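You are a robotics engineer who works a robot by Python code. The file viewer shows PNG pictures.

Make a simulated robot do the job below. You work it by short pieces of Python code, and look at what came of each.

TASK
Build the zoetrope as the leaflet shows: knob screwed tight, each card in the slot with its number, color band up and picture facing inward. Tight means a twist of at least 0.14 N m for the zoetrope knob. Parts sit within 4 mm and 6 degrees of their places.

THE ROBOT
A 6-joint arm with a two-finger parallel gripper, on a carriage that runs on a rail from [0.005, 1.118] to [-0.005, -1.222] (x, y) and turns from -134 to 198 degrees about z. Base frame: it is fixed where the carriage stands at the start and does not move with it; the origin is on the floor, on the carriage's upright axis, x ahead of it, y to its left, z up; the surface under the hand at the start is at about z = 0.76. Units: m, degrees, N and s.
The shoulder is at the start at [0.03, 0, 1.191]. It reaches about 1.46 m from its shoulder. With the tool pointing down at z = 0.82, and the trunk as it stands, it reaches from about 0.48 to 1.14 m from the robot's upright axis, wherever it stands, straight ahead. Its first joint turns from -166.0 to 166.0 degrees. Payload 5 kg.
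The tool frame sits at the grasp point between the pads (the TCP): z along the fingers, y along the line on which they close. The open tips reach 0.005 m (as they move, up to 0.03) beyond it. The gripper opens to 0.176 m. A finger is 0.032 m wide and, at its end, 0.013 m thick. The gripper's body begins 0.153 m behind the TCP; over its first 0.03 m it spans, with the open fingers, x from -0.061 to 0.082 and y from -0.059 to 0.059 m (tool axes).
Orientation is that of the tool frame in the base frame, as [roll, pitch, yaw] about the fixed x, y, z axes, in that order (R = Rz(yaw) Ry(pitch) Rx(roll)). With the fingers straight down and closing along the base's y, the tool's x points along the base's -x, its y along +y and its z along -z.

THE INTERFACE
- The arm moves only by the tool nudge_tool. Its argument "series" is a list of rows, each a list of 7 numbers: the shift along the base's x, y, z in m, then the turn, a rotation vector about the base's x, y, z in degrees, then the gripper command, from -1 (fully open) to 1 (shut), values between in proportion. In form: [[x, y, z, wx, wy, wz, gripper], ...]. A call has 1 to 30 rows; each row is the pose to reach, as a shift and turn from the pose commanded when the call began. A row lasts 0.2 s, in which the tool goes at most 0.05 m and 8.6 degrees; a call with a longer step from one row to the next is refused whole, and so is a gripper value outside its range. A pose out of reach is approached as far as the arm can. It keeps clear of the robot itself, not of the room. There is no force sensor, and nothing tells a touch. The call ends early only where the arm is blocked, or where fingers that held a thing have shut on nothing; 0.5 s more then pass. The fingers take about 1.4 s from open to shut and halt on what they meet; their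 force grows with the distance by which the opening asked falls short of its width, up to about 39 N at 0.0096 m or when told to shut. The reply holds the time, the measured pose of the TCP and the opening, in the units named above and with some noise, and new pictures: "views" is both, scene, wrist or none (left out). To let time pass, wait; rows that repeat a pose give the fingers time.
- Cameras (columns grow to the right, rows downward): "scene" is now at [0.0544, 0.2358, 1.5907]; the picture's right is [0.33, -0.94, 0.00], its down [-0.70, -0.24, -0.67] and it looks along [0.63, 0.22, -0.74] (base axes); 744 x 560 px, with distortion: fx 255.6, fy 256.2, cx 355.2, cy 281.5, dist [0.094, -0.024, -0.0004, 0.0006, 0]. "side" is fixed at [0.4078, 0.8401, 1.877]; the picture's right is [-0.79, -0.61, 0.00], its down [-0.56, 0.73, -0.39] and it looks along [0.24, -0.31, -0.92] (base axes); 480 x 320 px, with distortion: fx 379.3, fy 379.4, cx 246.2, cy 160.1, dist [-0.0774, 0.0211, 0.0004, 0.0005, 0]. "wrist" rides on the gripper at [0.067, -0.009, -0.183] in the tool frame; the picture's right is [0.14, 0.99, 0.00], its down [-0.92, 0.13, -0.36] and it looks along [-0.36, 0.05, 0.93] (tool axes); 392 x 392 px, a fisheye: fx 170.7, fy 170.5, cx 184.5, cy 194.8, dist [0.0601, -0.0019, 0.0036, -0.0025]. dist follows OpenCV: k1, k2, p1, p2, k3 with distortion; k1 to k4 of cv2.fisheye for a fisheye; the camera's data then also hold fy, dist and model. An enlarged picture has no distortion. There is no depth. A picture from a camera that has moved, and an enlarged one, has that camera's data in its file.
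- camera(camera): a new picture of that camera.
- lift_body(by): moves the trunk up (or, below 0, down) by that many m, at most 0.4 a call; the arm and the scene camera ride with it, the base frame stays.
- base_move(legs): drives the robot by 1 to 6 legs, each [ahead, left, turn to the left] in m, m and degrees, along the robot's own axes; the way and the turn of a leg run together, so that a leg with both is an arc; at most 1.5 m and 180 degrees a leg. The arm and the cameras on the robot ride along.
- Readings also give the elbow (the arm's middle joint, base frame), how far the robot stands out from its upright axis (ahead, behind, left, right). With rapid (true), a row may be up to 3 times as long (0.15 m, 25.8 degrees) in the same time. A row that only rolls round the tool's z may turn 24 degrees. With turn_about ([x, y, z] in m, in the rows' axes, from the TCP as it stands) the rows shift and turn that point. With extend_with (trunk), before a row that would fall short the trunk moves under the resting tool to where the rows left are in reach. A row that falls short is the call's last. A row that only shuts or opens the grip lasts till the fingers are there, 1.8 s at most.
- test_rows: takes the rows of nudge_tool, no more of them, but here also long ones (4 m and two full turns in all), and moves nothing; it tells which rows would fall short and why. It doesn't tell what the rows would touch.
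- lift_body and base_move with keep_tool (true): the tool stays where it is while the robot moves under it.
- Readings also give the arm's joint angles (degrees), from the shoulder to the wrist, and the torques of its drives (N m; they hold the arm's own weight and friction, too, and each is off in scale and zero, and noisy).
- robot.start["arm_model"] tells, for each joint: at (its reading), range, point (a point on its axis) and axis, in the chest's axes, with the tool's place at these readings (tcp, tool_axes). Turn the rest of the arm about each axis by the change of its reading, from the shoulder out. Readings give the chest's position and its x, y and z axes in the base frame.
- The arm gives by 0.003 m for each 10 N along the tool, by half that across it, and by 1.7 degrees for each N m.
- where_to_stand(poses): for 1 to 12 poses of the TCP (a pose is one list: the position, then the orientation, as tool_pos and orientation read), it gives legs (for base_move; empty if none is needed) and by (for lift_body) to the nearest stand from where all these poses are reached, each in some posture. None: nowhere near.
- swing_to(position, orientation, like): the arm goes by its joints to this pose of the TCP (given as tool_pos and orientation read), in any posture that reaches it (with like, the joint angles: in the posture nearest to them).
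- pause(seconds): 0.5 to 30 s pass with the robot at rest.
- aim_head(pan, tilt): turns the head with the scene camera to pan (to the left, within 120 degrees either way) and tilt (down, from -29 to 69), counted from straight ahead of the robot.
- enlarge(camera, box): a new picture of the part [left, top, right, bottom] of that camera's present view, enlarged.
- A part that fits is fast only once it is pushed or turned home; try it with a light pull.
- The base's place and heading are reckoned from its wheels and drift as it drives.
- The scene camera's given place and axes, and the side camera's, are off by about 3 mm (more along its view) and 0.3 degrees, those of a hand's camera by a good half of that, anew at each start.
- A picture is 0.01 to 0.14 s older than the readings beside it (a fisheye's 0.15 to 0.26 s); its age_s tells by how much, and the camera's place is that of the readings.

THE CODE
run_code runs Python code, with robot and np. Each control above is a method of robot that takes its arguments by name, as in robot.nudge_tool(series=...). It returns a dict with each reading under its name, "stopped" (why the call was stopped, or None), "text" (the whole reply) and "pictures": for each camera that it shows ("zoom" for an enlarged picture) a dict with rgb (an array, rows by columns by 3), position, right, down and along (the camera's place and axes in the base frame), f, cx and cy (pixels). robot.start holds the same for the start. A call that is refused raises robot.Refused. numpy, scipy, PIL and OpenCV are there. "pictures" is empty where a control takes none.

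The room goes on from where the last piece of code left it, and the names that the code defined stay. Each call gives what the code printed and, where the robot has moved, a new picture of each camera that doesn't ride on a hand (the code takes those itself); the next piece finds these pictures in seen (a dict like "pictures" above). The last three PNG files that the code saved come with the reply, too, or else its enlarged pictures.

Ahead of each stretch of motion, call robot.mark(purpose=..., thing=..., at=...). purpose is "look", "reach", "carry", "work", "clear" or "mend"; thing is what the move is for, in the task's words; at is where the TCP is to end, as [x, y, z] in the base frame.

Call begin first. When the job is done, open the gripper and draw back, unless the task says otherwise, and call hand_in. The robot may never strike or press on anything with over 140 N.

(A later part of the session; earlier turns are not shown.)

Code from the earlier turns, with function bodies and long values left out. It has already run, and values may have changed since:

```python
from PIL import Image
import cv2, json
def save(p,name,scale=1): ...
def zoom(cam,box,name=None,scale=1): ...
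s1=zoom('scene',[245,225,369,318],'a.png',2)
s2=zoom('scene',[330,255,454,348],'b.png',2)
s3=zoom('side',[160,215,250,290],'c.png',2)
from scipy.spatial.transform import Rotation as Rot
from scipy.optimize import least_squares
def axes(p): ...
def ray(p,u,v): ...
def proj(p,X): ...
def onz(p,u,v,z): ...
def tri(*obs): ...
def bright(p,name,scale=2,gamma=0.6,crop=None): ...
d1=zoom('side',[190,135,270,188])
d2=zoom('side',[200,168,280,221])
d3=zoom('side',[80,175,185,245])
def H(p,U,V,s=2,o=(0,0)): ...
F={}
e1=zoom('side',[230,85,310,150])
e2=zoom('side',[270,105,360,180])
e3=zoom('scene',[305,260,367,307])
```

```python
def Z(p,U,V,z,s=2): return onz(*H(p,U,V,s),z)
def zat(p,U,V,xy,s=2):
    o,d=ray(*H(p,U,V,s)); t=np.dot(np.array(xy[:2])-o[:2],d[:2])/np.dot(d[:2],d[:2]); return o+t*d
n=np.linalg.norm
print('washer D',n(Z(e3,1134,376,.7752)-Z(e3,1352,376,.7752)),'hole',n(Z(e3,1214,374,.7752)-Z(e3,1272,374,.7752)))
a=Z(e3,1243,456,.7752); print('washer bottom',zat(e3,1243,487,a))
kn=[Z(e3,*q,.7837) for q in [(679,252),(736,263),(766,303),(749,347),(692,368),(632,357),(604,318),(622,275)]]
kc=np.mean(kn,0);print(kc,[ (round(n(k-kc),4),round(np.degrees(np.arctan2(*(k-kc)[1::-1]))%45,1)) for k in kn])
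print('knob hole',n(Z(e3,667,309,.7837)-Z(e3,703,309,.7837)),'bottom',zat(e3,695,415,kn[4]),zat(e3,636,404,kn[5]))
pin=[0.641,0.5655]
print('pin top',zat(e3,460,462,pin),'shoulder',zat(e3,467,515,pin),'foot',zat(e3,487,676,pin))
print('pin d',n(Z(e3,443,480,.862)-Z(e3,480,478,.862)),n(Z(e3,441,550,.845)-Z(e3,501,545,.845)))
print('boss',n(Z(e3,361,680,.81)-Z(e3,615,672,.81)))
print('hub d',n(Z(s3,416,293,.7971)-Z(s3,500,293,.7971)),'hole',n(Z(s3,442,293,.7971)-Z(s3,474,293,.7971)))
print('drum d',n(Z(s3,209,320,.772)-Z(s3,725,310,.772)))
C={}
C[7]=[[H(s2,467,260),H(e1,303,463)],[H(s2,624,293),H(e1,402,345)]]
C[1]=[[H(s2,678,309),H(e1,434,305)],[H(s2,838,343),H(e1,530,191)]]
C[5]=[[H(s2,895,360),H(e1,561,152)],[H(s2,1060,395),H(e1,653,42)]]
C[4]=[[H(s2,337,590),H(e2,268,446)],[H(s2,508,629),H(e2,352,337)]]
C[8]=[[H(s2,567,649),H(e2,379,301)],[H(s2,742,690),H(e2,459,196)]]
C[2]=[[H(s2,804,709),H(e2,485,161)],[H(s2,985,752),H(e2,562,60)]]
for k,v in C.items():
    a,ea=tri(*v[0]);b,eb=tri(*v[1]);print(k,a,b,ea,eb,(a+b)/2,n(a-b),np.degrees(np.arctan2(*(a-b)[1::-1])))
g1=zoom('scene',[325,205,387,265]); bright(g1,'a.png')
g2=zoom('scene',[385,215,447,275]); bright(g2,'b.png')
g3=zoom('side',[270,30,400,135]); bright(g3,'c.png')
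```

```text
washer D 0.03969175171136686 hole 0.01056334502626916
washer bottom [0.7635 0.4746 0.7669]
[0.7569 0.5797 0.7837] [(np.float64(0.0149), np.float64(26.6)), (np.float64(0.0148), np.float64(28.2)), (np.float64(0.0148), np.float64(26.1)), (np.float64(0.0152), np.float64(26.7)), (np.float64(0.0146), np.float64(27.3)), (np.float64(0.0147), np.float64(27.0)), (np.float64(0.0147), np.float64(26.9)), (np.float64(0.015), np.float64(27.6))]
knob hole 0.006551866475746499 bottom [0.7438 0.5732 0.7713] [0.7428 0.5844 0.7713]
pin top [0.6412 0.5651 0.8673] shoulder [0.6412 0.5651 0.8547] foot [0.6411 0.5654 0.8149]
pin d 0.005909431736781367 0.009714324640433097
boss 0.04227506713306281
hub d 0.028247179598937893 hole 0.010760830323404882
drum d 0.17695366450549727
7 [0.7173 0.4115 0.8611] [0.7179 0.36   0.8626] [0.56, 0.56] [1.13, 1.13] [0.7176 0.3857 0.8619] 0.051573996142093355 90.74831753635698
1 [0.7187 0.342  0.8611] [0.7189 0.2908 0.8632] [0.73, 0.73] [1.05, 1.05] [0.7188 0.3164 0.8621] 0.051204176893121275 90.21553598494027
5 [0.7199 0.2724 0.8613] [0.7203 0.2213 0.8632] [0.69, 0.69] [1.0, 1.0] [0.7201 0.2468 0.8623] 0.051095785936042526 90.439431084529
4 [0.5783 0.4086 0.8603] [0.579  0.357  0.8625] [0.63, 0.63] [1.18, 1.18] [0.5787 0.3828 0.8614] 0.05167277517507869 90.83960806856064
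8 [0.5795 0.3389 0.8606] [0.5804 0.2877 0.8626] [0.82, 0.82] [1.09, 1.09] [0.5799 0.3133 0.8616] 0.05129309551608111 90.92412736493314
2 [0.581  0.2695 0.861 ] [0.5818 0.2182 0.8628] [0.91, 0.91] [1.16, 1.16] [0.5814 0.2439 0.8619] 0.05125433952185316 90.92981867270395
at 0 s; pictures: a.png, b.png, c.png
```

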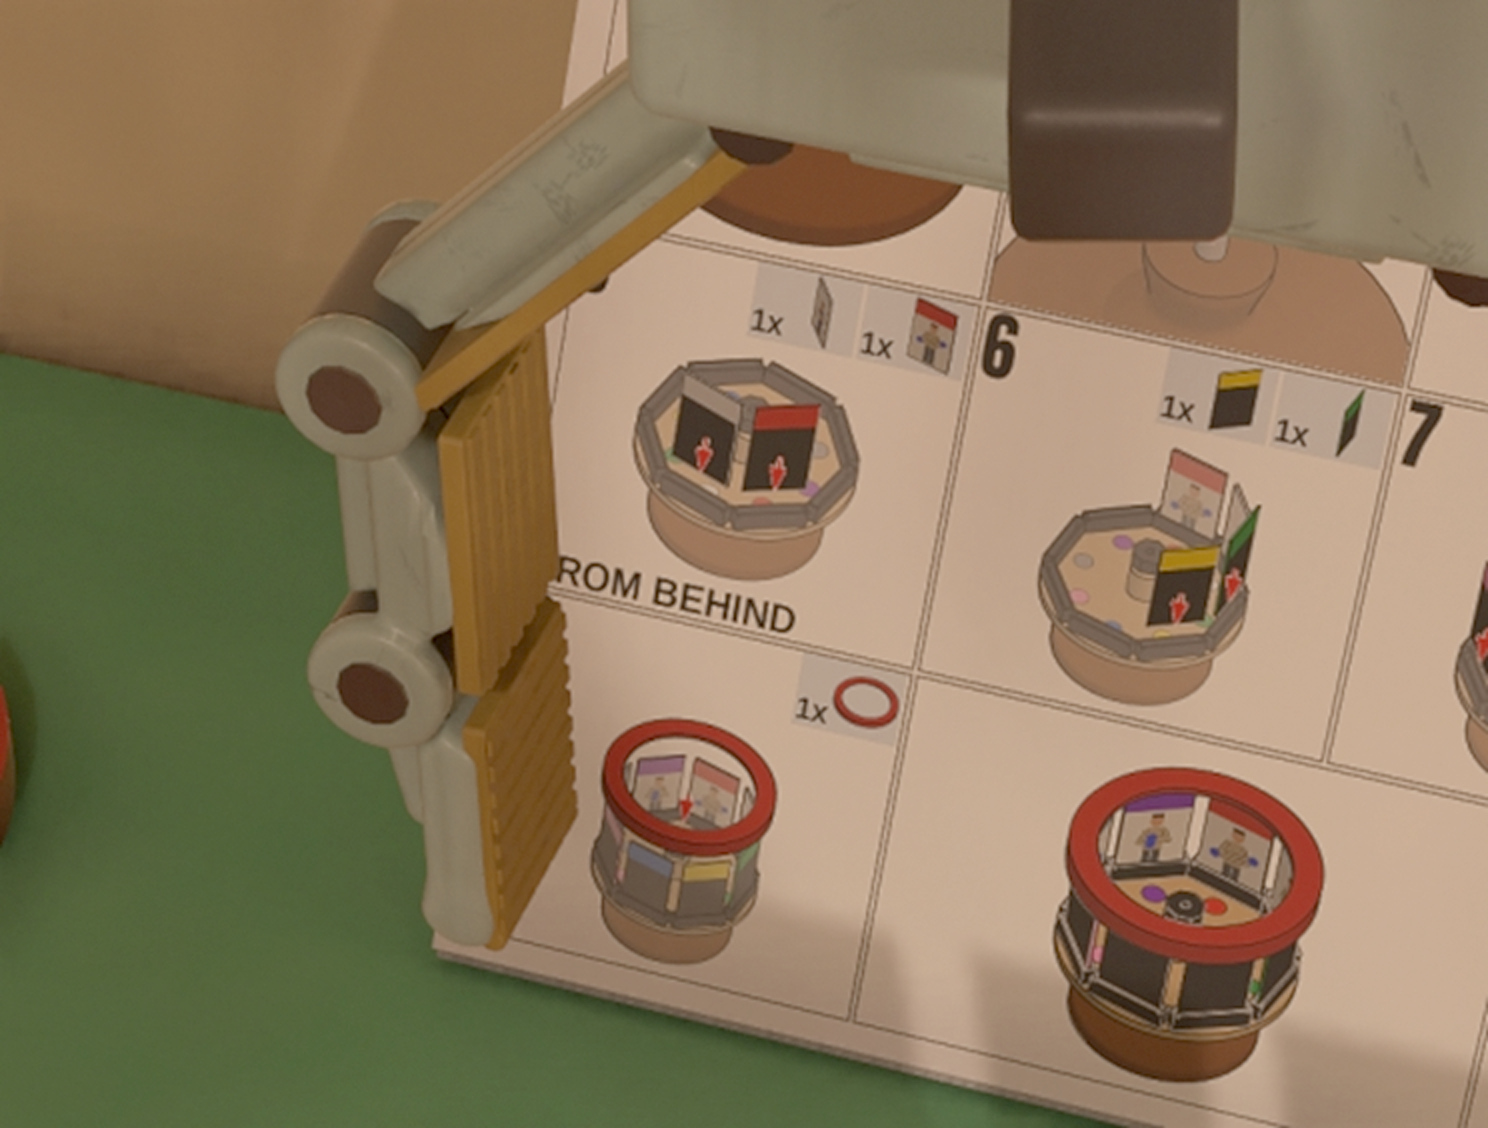

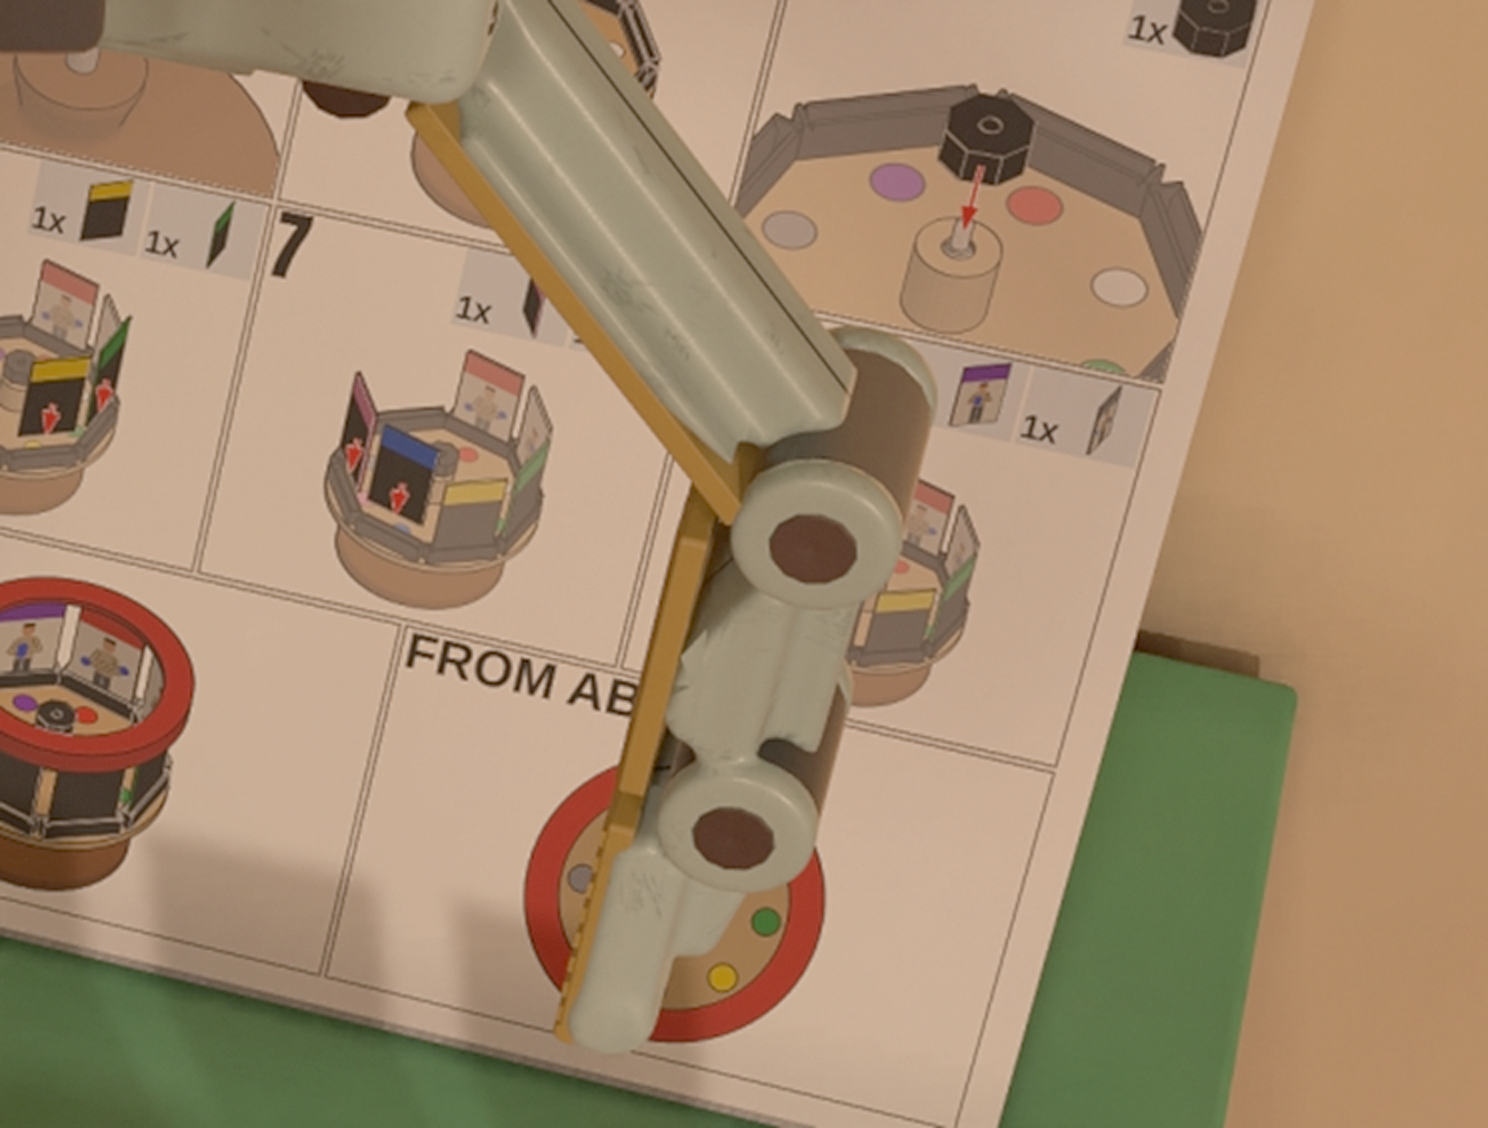

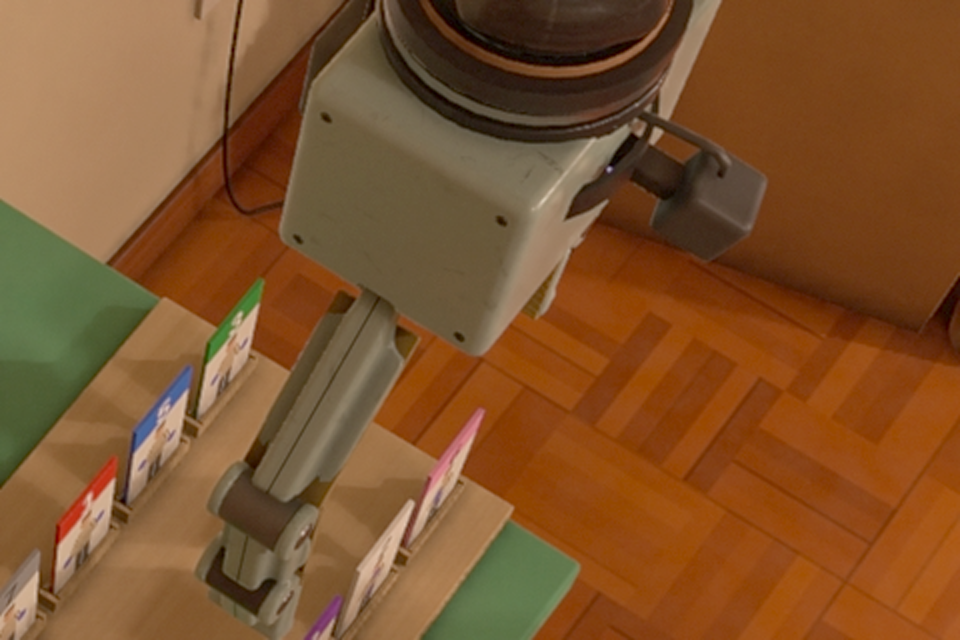

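```python
T0=np.array(robot.start['tool_pos'])
a,e=tri(H(g1,343,399),H(e1,840,321));print(a,a-T0,e)
b,e=tri(H(g1,373,689),H(e1,807,432));print(b,b-T0,e)
def onx(p,U,V,x,s=2):
    o,d=ray(*H(p,U,V,s)); return o+d*(x-o[0])/d[0]
x0=(a[0]+b[0])/2
for nm,q in dict(L0=(g1,752,133),L1=(g1,343,399),L2=(g1,373,689),R0=(g2,345,86),R1=(g2,813,548),R2=(g2,733,837)).items(): print(nm,onx(*q,x0)-T0)
for nm,q in dict(Ltip=(g1,500,948),Rtip=(g2,558,1040)).items(): print(nm,onx(*q,T0[0]-0.016)-T0)
print('Ltip far',onx(g1,577,812,T0[0]+0.016)-T0)
# ring fit
def circfit(obs,x0):
    def res(x):
        r=[]
        for p,U,V in obs:
            P=Z(p,U,V,x[2]); r.append(n(P[:2]-x[:2])-x[3])
        return np.array(r)*1000
    s=least_squares(res,x0); return s.x,np.round(s.fun,1)
print('ring inner',*circfit([(d3,246,360),(d3,664,290),(d3,480,118),(d3,430,526),(d3,620,180),(d3,305,485),(s1,455,268),(s1,807,230),(s1,650,135),(s1,610,364)],[.87,.83,.78,.07]))
print('ring outer',*circfit([(d3,176,360),(d3,490,58),(d3,732,300),(d3,420,593),(s1,398,275),(s1,862,230),(s1,660,102),(s1,600,403)],[.87,.83,.78,.09]))
a=Z(s1,600,403,0.783);print(zat(s1,606,433,a))
h1=zoom('scene',[252,262,308,308]); bright(h1,'a.png',gamma=0.45)
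h2=zoom('side',[165,215,240,265]); bright(h2,'b.png',3,gamma=0.45)
```

```text
[0.5451 0.4606 1.2012] [-0.0174  0.1117  0.0929] [0.02, 0.02]
[0.5457 0.4598 1.1513] [-0.0168  0.1109  0.043 ] [0.46, 0.46]
L0 [-0.0171  0.0544  0.1457]
L1 [-0.0171  0.1118  0.0927]
L2 [-0.0171  0.1104  0.0438]
R0 [-0.0171 -0.0362  0.1457]
R1 [-0.0171 -0.1017  0.0928]
R2 [-0.0171 -0.1004  0.0434]
Ltip [-0.016   0.0934 -0.0011]
Rtip [-0.016  -0.0834 -0.0015]
Ltip far [ 0.016   0.0932 -0.0009]
ring inner [0.8733 0.8125 0.7829 0.0699] [-1.1  0.  -0.2  0.6 -0.5  0.7 -1.   0.4  0.9  0.3]
ring outer [0.873  0.8122 0.7835 0.092 ] [-0.1 -0.8  0.2  0.4 -0.9  0.1  0.7  0.3]
[0.7867 0.7805 0.7675]
at 0 s; pictures: a.png, b.png
```

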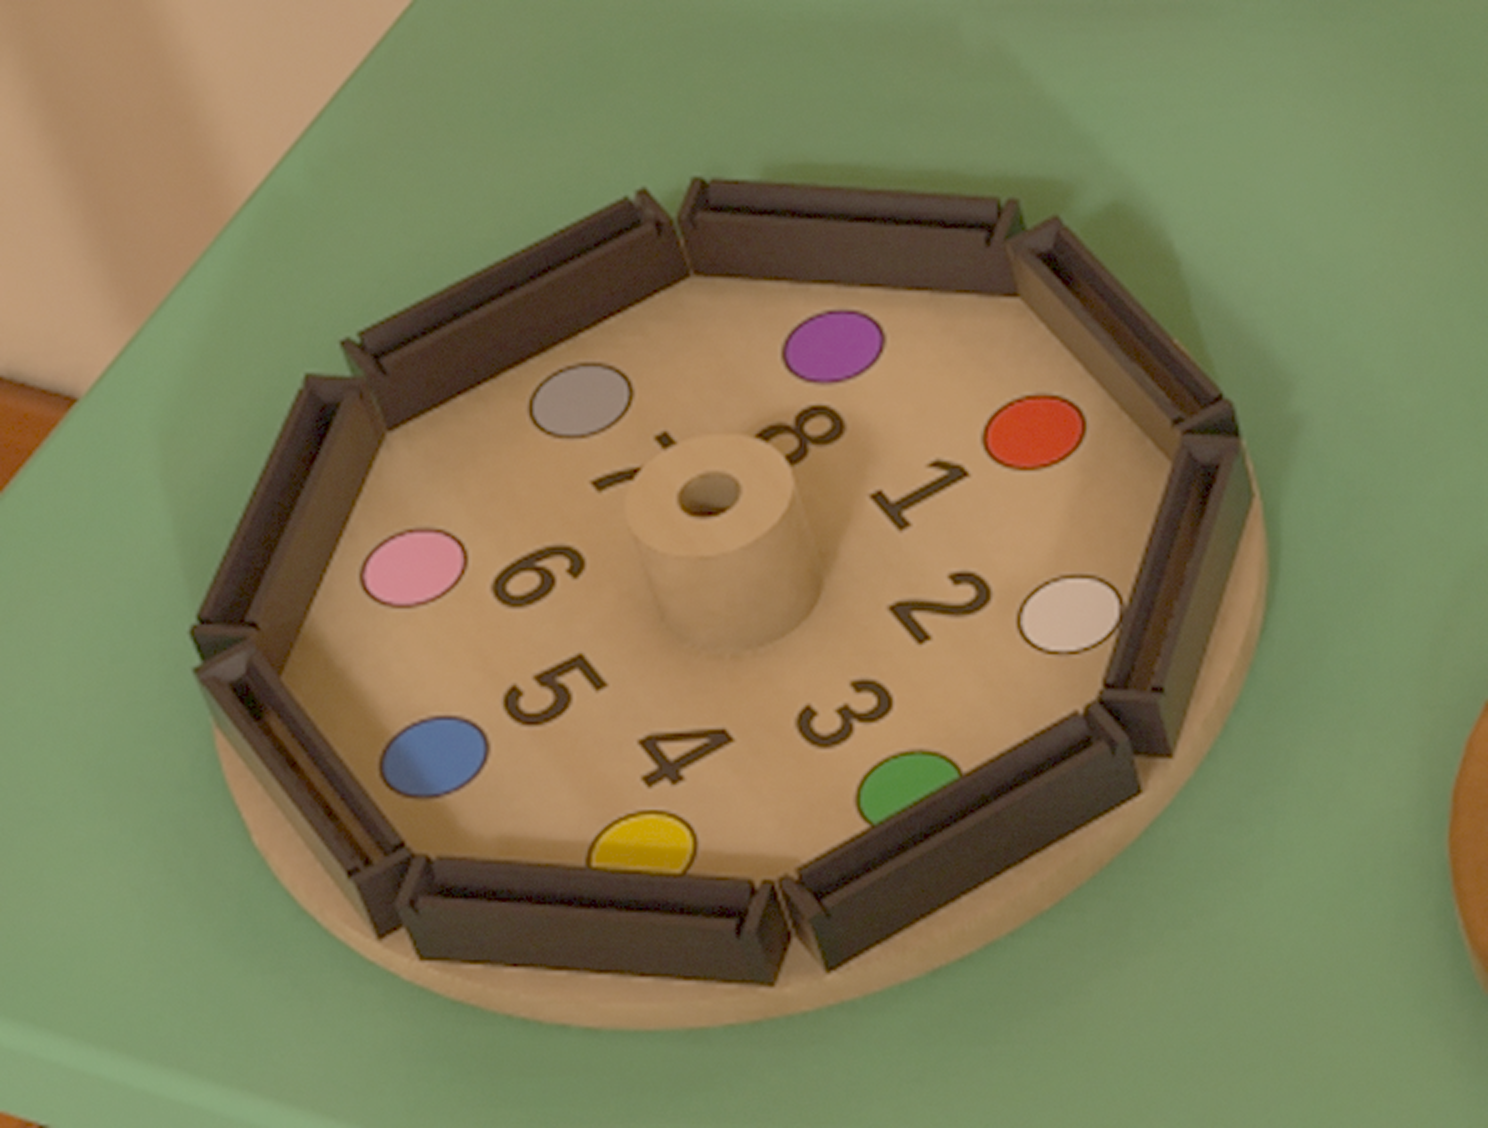

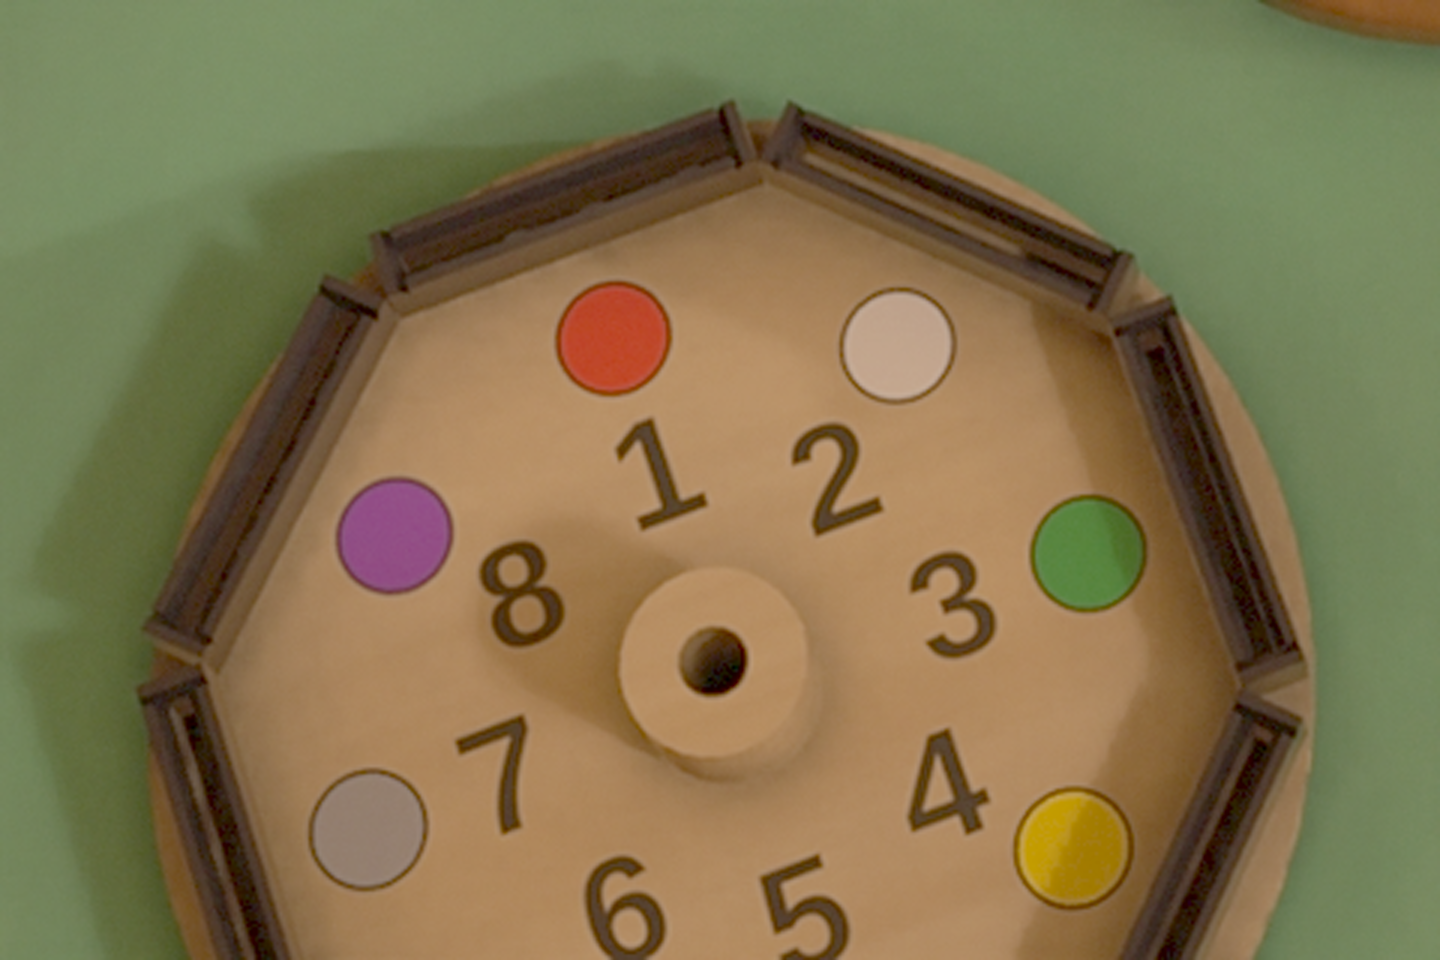

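```python
for i in range(4):
    r=robot.camera(camera='wrist'); p=r['pictures']['wrist']; print(p['position'],p['along'],p['right'],[k for k in r if k not in('pictures',)])
print(r['text'])
w1=zoom('wrist',[195,160,270,235]); bright(w1,'a.png',3)
w2=zoom('wrist',[150,145,220,215]); bright(w2,'b.png',3)
w3=zoom('wrist',[100,143,170,213]); bright(w3,'c.png',3)
for s in (w1,w2,w3): print({k:v for k,v in s.items() if k!='rgb'},s['rgb'].shape)
```

```text
[0.495  0.3386 1.2917] [ 0.3581  0.0498 -0.9323] [-0.14    0.9902 -0.001 ] ['stopped', 'text', 'taken']
[0.495  0.3386 1.2917] [ 0.3581  0.0498 -0.9323] [-0.14    0.9902 -0.001 ] ['stopped', 'text', 'taken']
[0.495  0.3386 1.2917] [ 0.3581  0.0498 -0.9323] [-0.14    0.9902 -0.001 ] ['stopped', 'text', 'taken']
[0.495  0.3386 1.2917] [ 0.3581  0.0498 -0.9323] [-0.14    0.9902 -0.001 ] ['stopped', 'text', 'taken']
taken
{'position': array([0.495 , 0.3386, 1.2917]), 'right': array([-0.14  ,  0.9902, -0.001 ]), 'down': array([0.9231, 0.1309, 0.3615]), 'along': array([ 0.3581,  0.0498, -0.9323]), 'f': 807.9, 'cx': -50.0, 'cy': 181.5, 'age_s': 0.18} (392, 392, 3)
{'position': array([0.495 , 0.3386, 1.2917]), 'right': array([-0.14  ,  0.9902, -0.001 ]), 'down': array([0.9231, 0.1309, 0.3615]), 'along': array([ 0.3581,  0.0498, -0.9323]), 'f': 922.6, 'cx': 192.7, 'cy': 279.9, 'age_s': 0.18} (392, 392, 3)
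{'position': array([0.495 , 0.3386, 1.2917]), 'right': array([-0.14  ,  0.9902, -0.001 ]), 'down': array([0.9231, 0.1309, 0.3615]), 'along': array([ 0.3581,  0.0498, -0.9323]), 'f': 850.2, 'cx': 464.1, 'cy': 289.5, 'age_s': 0.18} (392, 392, 3)
at 0 s; pictures: a.png, b.png, c.png
```

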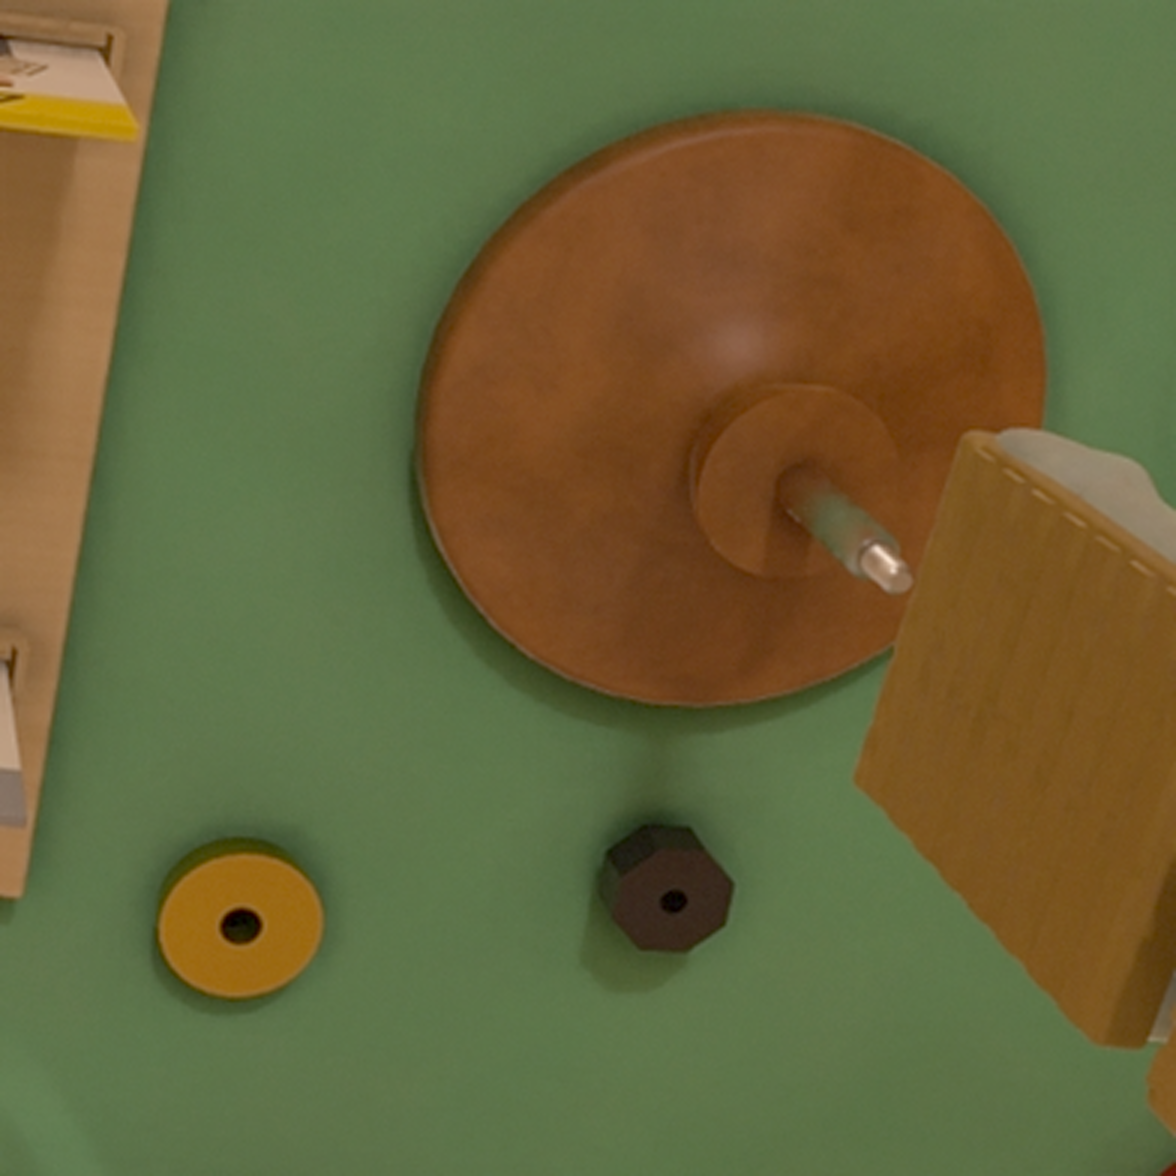

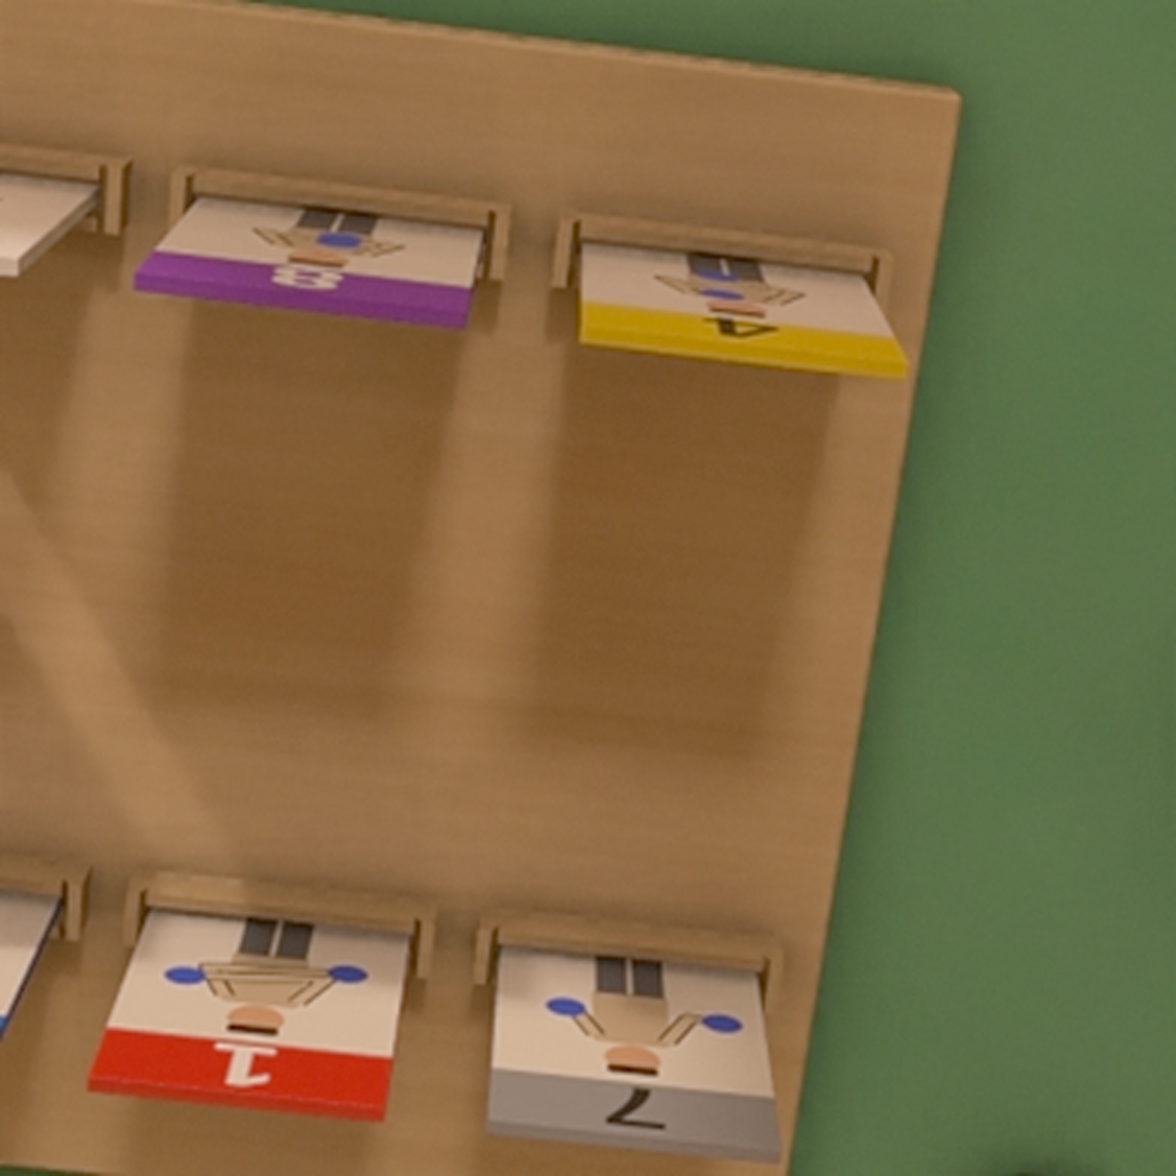

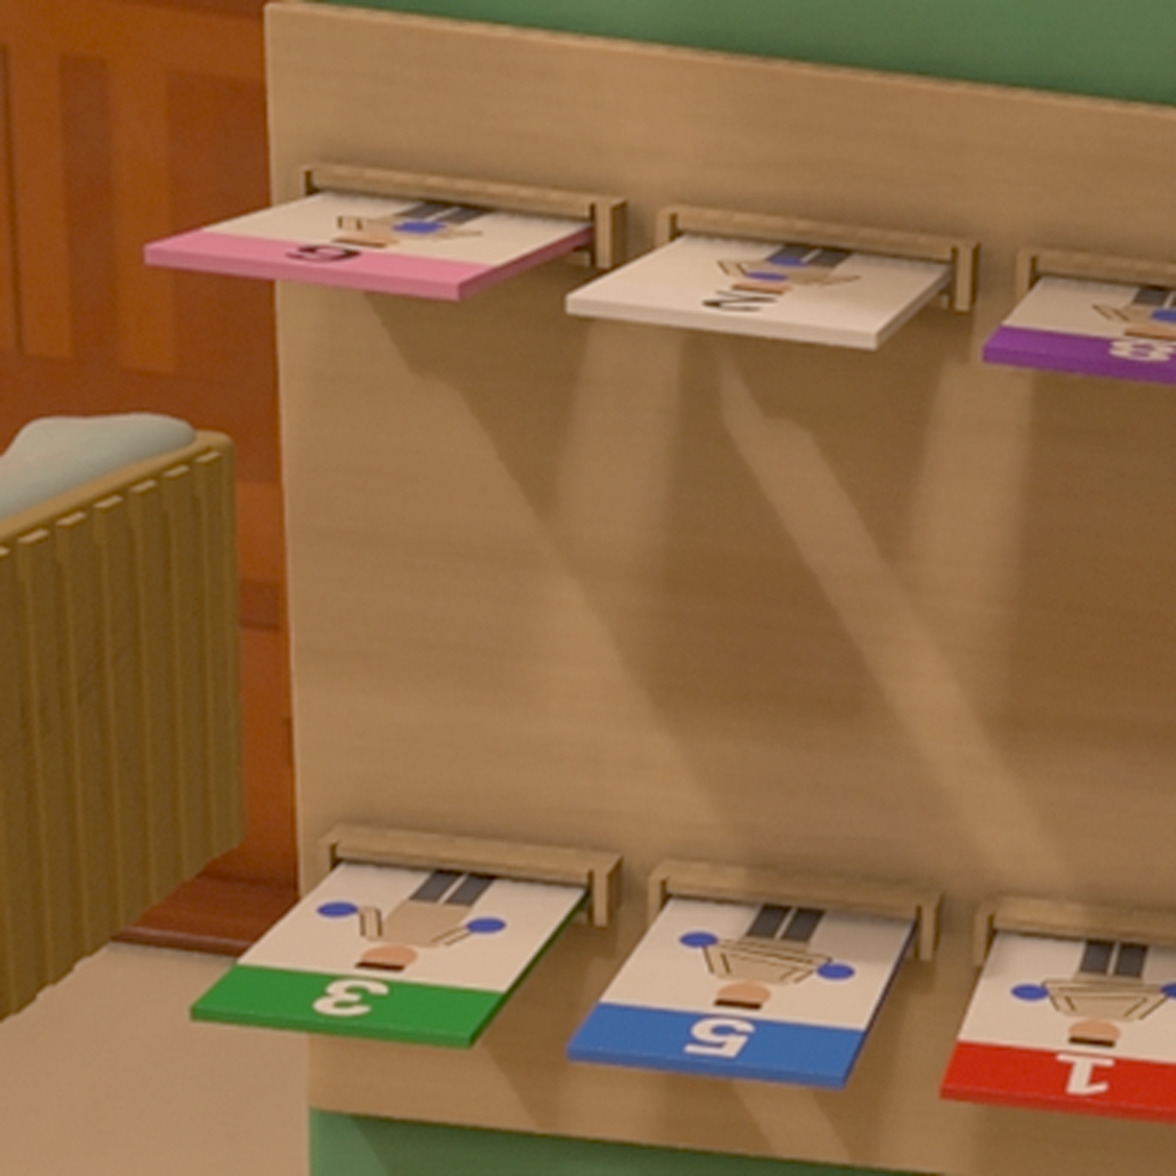

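```python
from scipy import ndimage as ndi
def blob(p,u,v,R,thr=0.5):
    # centre of a uniformly coloured patch near (u,v); R: window radius px
    k=4; a=p['rgb'].astype(np.float32)
    M=np.array([[1/k,0,u-R],[0,1/k,v-R]]); N=int(2*R*k)+1
    w=cv2.warpAffine(a,M,(N,N),flags=cv2.INTER_CUBIC|cv2.WARP_INVERSE_MAP,borderMode=cv2.BORDER_REPLICATE)
    c=N//2; col=np.median(w[c-4:c+5,c-4:c+5].reshape(-1,3),0)
    yy,xx=np.mgrid[:N,:N]; rr=np.hypot(xx-c,yy-c)
    bg=np.median(w[(rr>c*.85)&(rr<c)],0)
    d=n(w-col,axis=2); m=d<thr*n(bg-col)
    lab,_=ndi.label(m); m=ndi.binary_fill_holes(lab==lab[c,c])
    return (p,xx[m].mean()/k+u-R,yy[m].mean()/k+v-R)
def B(p,U,V,R,s=2,thr=.5):
    _,u,v=H(p,U,V,s); o=blob(p,u,v,R/s,thr)
    if np.hypot(o[1]-u,o[2]-v)>1.2: print('moved',U,V,o[1]-u,o[2]-v)
    return o
for p in (s1,s2,e3,g1,g2,h1): p['cam']='scene'; p['stop']=0
for p in (s3,d1,d2,d3,e1,e2,g3,h2): p['cam']='side'; p['stop']=0
for p in (w1,w2,w3): p['cam']='wrist'; p['stop']=0
F={}
F['washer']=[B(e3,1243,374,50),B(d1,388,166,36),B(w1,241,926,40,3)]
F['knob']=[H(e3,685,309),H(d1,221,482),H(w1,674,901,3)]
F['pin']=[H(e3,460,462),H(d2,486,193),H(w1,899,581,3)]
F['hub']=[H(h1,709,494),H(h2,713,661,3)]
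F['red']=[B(h1,1034,432,75),B(h2,613,338,80,3)]
F['white']=[H(h1,1070,614),H(h2,898,345,3)]
F['blue']=[B(h1,434,757,75),B(s3,520,468,38)]
F['pink']=[H(h1,414,567),H(s3,389,464)]
F['grey']=[H(h1,581,400),H(h2,368,829,3)]
F['purple']=[B(h1,833,346,75),B(h2,395,535,80,3)]
F['g7a']=[B(s2,483,370,20),B(w2,722,1023,30,3),H(e1,321,519)]
F['g7b']=[B(s2,571,391,20),B(w2,566,1007,30,3),H(e1,376,453)]
F['g1a']=[B(s2,693,429,20),B(w2,347,974,30,3),H(e1,451,365)]
F['g1b']=[B(s2,786,434,20),B(w2,184,975,30,3),H(e1,505,288)]
F['g5a']=[B(s2,906,463,20),B(w3,836,971,30,3),H(e1,573,210)]
F['g5b']=[B(s2,995,502,20),B(w3,698,939,30,3),H(e1,622,157)]
F['g3a']=[B(s2,1129,525,20),B(w3,486,925,30,3)]
F['g3b']=[B(s2,1225,548,20),B(w3,336,908,30,3)]
F['g8']=[B(s2,633,770,22),B(w2,340,241,30,3)]
F['g6']=[B(s2,1100,894,22),B(w3,420,227,32,3)]
for k,v in F.items(): print(k,*tri(*v))
print('rack corner',tri(H(d1,522,24),H(w1,22,897,3)))
print('leaflet',Z(s2,118,15,.767),Z(s2,1190,275,.767))
```

```text
washer [0.7836 0.4793 0.7702] [3.69, 1.01, 4.37]
knob [0.7579 0.5787 0.7787] [3.57, 0.7, 4.02]
pin [0.6412 0.564  0.8633] [3.32, 0.8, 3.89]
hub [0.6219 0.768  0.7966] [0.38, 0.38]
red [0.671  0.7382 0.7719] [0.38, 0.38]
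white [0.6354 0.7119 0.772 ] [0.4, 0.4]
blue [0.5728 0.7979 0.7714] [0.26, 0.26]
pink [0.6082 0.8241 0.7716] [0.36, 0.36]
grey [0.6517 0.8174 0.7718] [0.37, 0.37]
purple [0.6777 0.7818 0.7719] [0.34, 0.34]
g7a [0.7158 0.4008 0.809 ] [3.41, 4.49, 1.58]
g7b [0.7162 0.3709 0.8096] [3.33, 4.58, 1.88]
g1a [0.7168 0.3284 0.8062] [3.08, 4.62, 1.93]
g1b [0.717  0.2988 0.8155] [2.9, 4.6, 2.03]
g5a [0.7176 0.2592 0.8148] [2.93, 5.13, 3.15]
g5b [0.7178 0.2296 0.8082] [2.48, 4.7, 2.62]
g3a [0.7092 0.1891 0.8272] [1.42, 1.42]
g3b [0.7102 0.1599 0.8265] [1.28, 1.28]
g8 [0.5728 0.3112 0.8225] [2.63, 2.63]
g6 [0.5759 0.175  0.8228] [1.85, 1.85]
rack corner (array([0.7845, 0.422 , 0.7626]), [0.31, 0.31])
leaflet [0.8845 0.6021 0.767 ] [0.8822 0.1842 0.767 ]
at 0 s; pictures: none, as the robot has not moved
```

```python
STOP={0:dict(pos=np.array(robot.start['tool_pos']),R=Rot.from_euler('xyz',robot.start['orientation'],degrees=True).as_matrix(),gap=robot.start['finger_gap'])}
CAL={c:np.zeros(6) for c in('scene','side','wrist')}
NU={}
def orth(A):
    u,_,vt=np.linalg.svd(A); return u@vt
def cpose(p,cal,nu):
    A=p.setdefault('_A',orth(axes(p))); o=np.array(p['position'],float); c=cal[p['cam']]
    o=o+A.T@c[:3]; A=Rot.from_rotvec(c[3:]).as_matrix()@A
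    if p['cam']=='wrist' and p['stop'] in nu:
        v=nu[p['stop']]; Rn=Rot.from_rotvec(v[3:]).as_matrix(); t=STOP[p['stop']]['pos']
        o=t+v[:3]+Rn@(o-t); A=A@Rn.T
    return o,A
def cor(p):
    o,A=cpose(p,CAL,NU); q=dict(p); q.update(position=o,right=A[0],down=A[1],along=A[2]); return q
def ctri(*obs): return tri(*[(cor(p),u,v) for p,u,v in obs])
def CZ(p,U,V,z,s=2): return Z(cor(p),U,V,z,s)
G0=np.array([0.0185,0.0187,0.0175,-0.088,-0.039,0.09,0.025,0.016,0.005]) # xd,y1,y2,z1,z2,L,c,padx,tip
GS=np.array([.002,.002,.002,.005,.005,.005,.004,.0005,.0005])
GP=G0.copy()
def dz(gap,g=None):
    g=GP if g is None else g
    return np.sqrt(g[5]**2-(gap/2-g[6])**2)-np.sqrt(g[5]**2-(0.088-g[6])**2)
def tfeat(kind,sx,sy,gap,g):
    if kind=='d1': return np.array([sx*g[0],sy*(gap/2+g[1]),g[3]+dz(gap,g)])
    if kind=='d2': return np.array([sx*g[0],sy*(gap/2+g[2]),g[4]+dz(gap,g)])
    if kind=='tip': return np.array([sx*g[7],sy*gap/2,g[8]+dz(gap,g)])
TO=[('d1',1,1,B(g1,343,399,56),1),('d2',1,1,B(g1,373,689,54),1),('d1',1,-1,B(g2,813,548,58),1),('d2',1,-1,B(g2,733,837,52),1),
    ('d1',1,1,H(e1,840,321),2),('d2',1,1,H(e1,807,432),2),
    ('tip',1,1,H(g1,501,950),4),('tip',-1,1,H(g1,578,813),4),('tip',1,-1,H(g2,556,1042),4),
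    ('tip',1,1,H(w1,963,430,3),3),('tip',-1,1,H(w1,852,780,3),3),('tip',1,-1,H(w3,233,434,3),3),('tip',-1,-1,H(w3,246,840,3),3)]
def sig(p): return 0.5*max(1,p['f']/(6*dict(scene=255.6,side=379.3,wrist=170.7)[p['cam']]))
PTS={}
def BA(verbose=True,sp=0.0004,sr=0.08):
    global GP
    keys=list(F); stops=sorted({o[0]['stop'] for k in keys for o in F[k] if o[0]['cam']=='wrist'}|{t[3][0]['stop'] for t in TO})
    cams=['scene','side','wrist']
    x0=np.concatenate([CAL[c] for c in cams]+[GP]+[NU.get(s,np.zeros(6)) for s in stops]+[PTS.get(k,ctri(*F[k])[0]) for k in keys])
    S=np.concatenate([[.003,.003,.006]+[np.radians(.3)]*3]*2+[[.0017,.0017,.0035]+[np.radians(.17)]*3])
    def un(x):
        cal={c:x[6*i:6*i+6] for i,c in enumerate(cams)}; g=x[18:27]
        nu={s:x[27+6*i:33+6*i] for i,s in enumerate(stops)}; P=x[27+6*len(stops):].reshape(-1,3)
        return cal,g,nu,P
    def res(x,lab=None):
        cal,g,nu,P=un(x); r=[]; cache={}
        def pr(p,X):
            if id(p) not in cache: cache[id(p)]=cpose(p,cal,nu)
            o,A=cache[id(p)]; c=A@(X-o); return np.array([p['cx']+p['f']*c[0]/c[2],p['cy']+p['f']*c[1]/c[2]])
        for k,X in zip(keys,P):
            for p,u,v in F[k]:
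                r.append((pr(p,X)-[u,v])/sig(p))
                if lab is not None: lab.append((k,p['cam'],p['stop'],r[-1]))
        for kind,sx,sy,(p,u,v),w in TO:
            s=STOP[p['stop']]; q=nu[p['stop']]
            X=s['pos']+q[:3]+Rot.from_rotvec(q[3:]).as_matrix()@s['R']@tfeat(kind,sx,sy,s['gap'],g)
            r.append((pr(p,X)-[u,v])/sig(p)/w)
            if lab is not None: lab.append(((kind,sx,sy),p['cam'],p['stop'],r[-1]))
        r+= [x[:18]/S,(g-G0)/GS]+[nu[s]/np.array([sp]*3+[np.radians(sr)]*3) for s in stops]
        return np.concatenate(r)
    s=least_squares(res,x0,x_scale=1e-3,loss='soft_l1',f_scale=2)
    cal,g,nu,P=un(s.x); CAL.update(cal); NU.update(nu); GP=g; PTS.update(dict(zip(keys,P)))
    cov=np.linalg.inv(s.jac.T@s.jac); sd=np.sqrt(np.diag(cov))[27+6*len(stops):].reshape(-1,3)
    if verbose:
        print('cost',s.cost,len(s.fun)-len(x0))
        for c in cams: print(c,CAL[c][:3]*1000,np.degrees(CAL[c][3:]))
        for k in stops: print('stop',k,NU[k][:3]*1000,np.degrees(NU[k][3:]))
        print('G',GP)
        for k,X,e in list(zip(keys,P,sd)):
            if k[0]!='g': print(k,X,e*1000)
        lab=[];res(s.x,lab)
        for l in lab:
            if n(l[3])>2.5: print('big',l)
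BA()
```

```text
moved 373 689 -0.5709008940748674 2.2489013486891736
cost 12.236936956476924 64
scene [ 3.1013  1.364  -0.3149] [ 0.1803 -0.1197 -0.1007]
side [ 1.255  -0.6186  4.2718] [-0.1244 -0.0966  0.0518]
wrist [0.7593 1.3306 3.5269] [ 0.0221  0.0318 -0.1577]
stop 0 [0.0082 0.0796 0.0269] [-0.0121 -0.0012 -0.0136]
G [ 0.017   0.0189  0.0177 -0.0893 -0.0395  0.09    0.025   0.016   0.005 ]
washer [0.7832 0.4754 0.7693] [1.8335 1.1051 2.8212]
knob [0.7573 0.5744 0.7784] [1.7294 1.3926 2.7022]
pin [0.6412 0.56   0.8629] [1.1602 1.1896 2.0954]
hub [0.6219 0.7626 0.7926] [1.4322 2.1173 2.6547]
red [0.6711 0.7327 0.7676] [1.5826 2.0174 2.8299]
white [0.6354 0.7064 0.7678] [1.4312 1.8905 2.7571]
blue [0.5727 0.7924 0.7677] [1.4027 2.2834 2.8006]
pink [0.6081 0.8186 0.7678] [1.5219 2.4167 2.8715]
purple [0.6778 0.7763 0.7676] [1.6646 2.2217 2.8891]
big ('g5a', 'side', 0, array([ 0.021, -3.057]))
at 0 s; pictures: none, as the robot has not moved
```

```python
TO[1]=('d2',1,1,H(g1,373,689),1)
R0=Rot.from_euler('xyz',[180,0,180],degrees=True)
CMD=dict(pos=np.array([0.5629,0.3487,1.1078]),yaw=0.,gap=0.176)
LOG=[]
def gcmd(gap): return float(np.clip(1-2*gap/0.176,-1,1))
def send(poses,quiet=False,**kw):
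    # poses: rows of x,y,z,yaw,gap (absolute)
    poses=np.array(poses,float); i=0
    while i<len(poses):
        ch=poses[i:i+30]; i+=30
        rows=[[*map(float,q[:3]-CMD['pos']),0.,0.,float(q[3]-CMD['yaw']),gcmd(q[4])] for q in ch]
        r=robot.nudge_tool(series=rows,**kw)
        CMD.update(pos=ch[-1,:3].copy(),yaw=ch[-1,3],gap=ch[-1,4])
        note(r,quiet)
        if r['stopped']: print('STOPPED',r['text']); break
    return r
def note(r,quiet=False):
    k=max(STOP)+1; R=Rot.from_euler('xyz',r['orientation'],degrees=True)
    STOP[k]=dict(pos=np.array(r['tool_pos']),R=R.as_matrix(),gap=r['finger_gap'],cmd=dict(CMD),r=r)
    e=(R*(Rot.from_euler('z',CMD['yaw'],degrees=True)*R0).inv()).as_rotvec(degrees=True)
    if not quiet: print(f"[{k}] t={r['clock']} cmd",CMD['pos'],round(CMD['yaw'],1),'err mm',np.round((STOP[k]['pos']-CMD['pos'])*1000,1),'deg',np.round(e,2),'gap',r['finger_gap'],'\n    q',r['joint angles'],'tq',r['joint torques'],'chest',r['chest position'])
def plan(wps,v=0.045,w=8.0,blend=0.03,ramp=2.0,gv=0.03):
    # wps: list of (x,y,z,yaw,gap[,v]); corners are rounded, speed eased at both ends
    P=[np.array([*CMD['pos'],CMD['yaw'],CMD['gap']])]+[np.array(q[:5],float) for q in wps]
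    T=[0]
    for a,b,q in zip(P,P[1:],wps):
        vv=q[5] if len(q)>5 else v
        T.append(T[-1]+max(n(b[:3]-a[:3])/vv,abs(b[3]-a[3])/w,abs(b[4]-a[4])/gv,1e-3))
    P=np.array(P); N=int(np.ceil(T[-1]+ramp)); out=[]
    for t in np.arange(1,N+1)*(T[-1]+ramp)/N:
        tt=t-np.linspace(0,ramp,21)
        out.append([np.interp(tt,T,P[:,j]).mean() for j in range(5)])
    out[-1]=list(P[-1]); return np.array(out)
def go(wps,quiet=False,rapid=False,**kw):
    return send(plan(wps,**kw),quiet,**({'rapid':True} if rapid else {}))
def grip(gap,reps=1): return send([[*CMD['pos'],CMD['yaw'],gap]]*reps)
def test(wps):
    return robot.test_rows(series=[[*map(float,np.array(q[:3])-CMD['pos']),0.,0.,float(q[3]-CMD['yaw']),0.] for q in wps])['text']
FULL={}
def look(cam,X,half,name=None,scale=None,gamma=0.6):
    k=max(STOP)
    if (cam,k) not in FULL: FULL[cam,k]=robot.camera(camera=cam)['pictures'][cam]
    p=FULL[cam,k]; u,v=proj(p,X)[0]; Hh,W=p['rgb'].shape[:2]; hv=half*Hh/W
    u=np.clip(u,half,W-half); v=np.clip(v,hv,Hh-hv)
    z=zoom(cam,[u-half,v-hv,u+half,v+hv]); z['cam']=cam; z['stop']=k
    if name: bright(z,name,scale or dict(wrist=3,side=2,scene=2)[cam],gamma)
    return z
print(test([(0.783,0.4754,0.79,0),(0.641,0.56,0.9,0),(0.622,0.763,0.8,0),(0.815,0.752,0.79,0)]))
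robot.mark(purpose='reach',thing='washer',at=[0.783,0.4754,0.793])
r=go([(0.783,0.4754,0.92,0,0.06),(0.783,0.4754,0.84,0,0.06,0.035)])
a1=look('wrist',PTS['washer'],40,'a.png')
a2=look('scene',CMD['pos']+[0,0,0.0],36,'b.png')
a3=look('side',CMD['pos'],45,'c.png')
print(a1['position']-STOP[1]['pos'],a1['along'],a1['right'],a2['position'],a2['along'])
```

```text
every row is in reach
[1] t=3.1 cmd [0.783  0.4754 0.84  ] 0.0 err mm [ 1.1 -0.8 -2.2] deg [-0.2  0.1 -0.1] gap 0.0592 
    q [-32.3, 56.3, 0.0, 85.5, -0.4, 38.3, 32.6] tq [-2.53, -53.48, 1.77, -15.1, -0.1, 0.08, 0.28] chest [0.0007, -0.0004, 1.19]
[-0.0676 -0.0081  0.184 ] [ 0.3608  0.0457 -0.9315] [-0.1365  0.9907 -0.0042] [0.0545 0.2359 1.5907] [ 0.6317  0.2193 -0.7436]
at 3 s; pictures: scene, side, a.png, b.png, c.png
```

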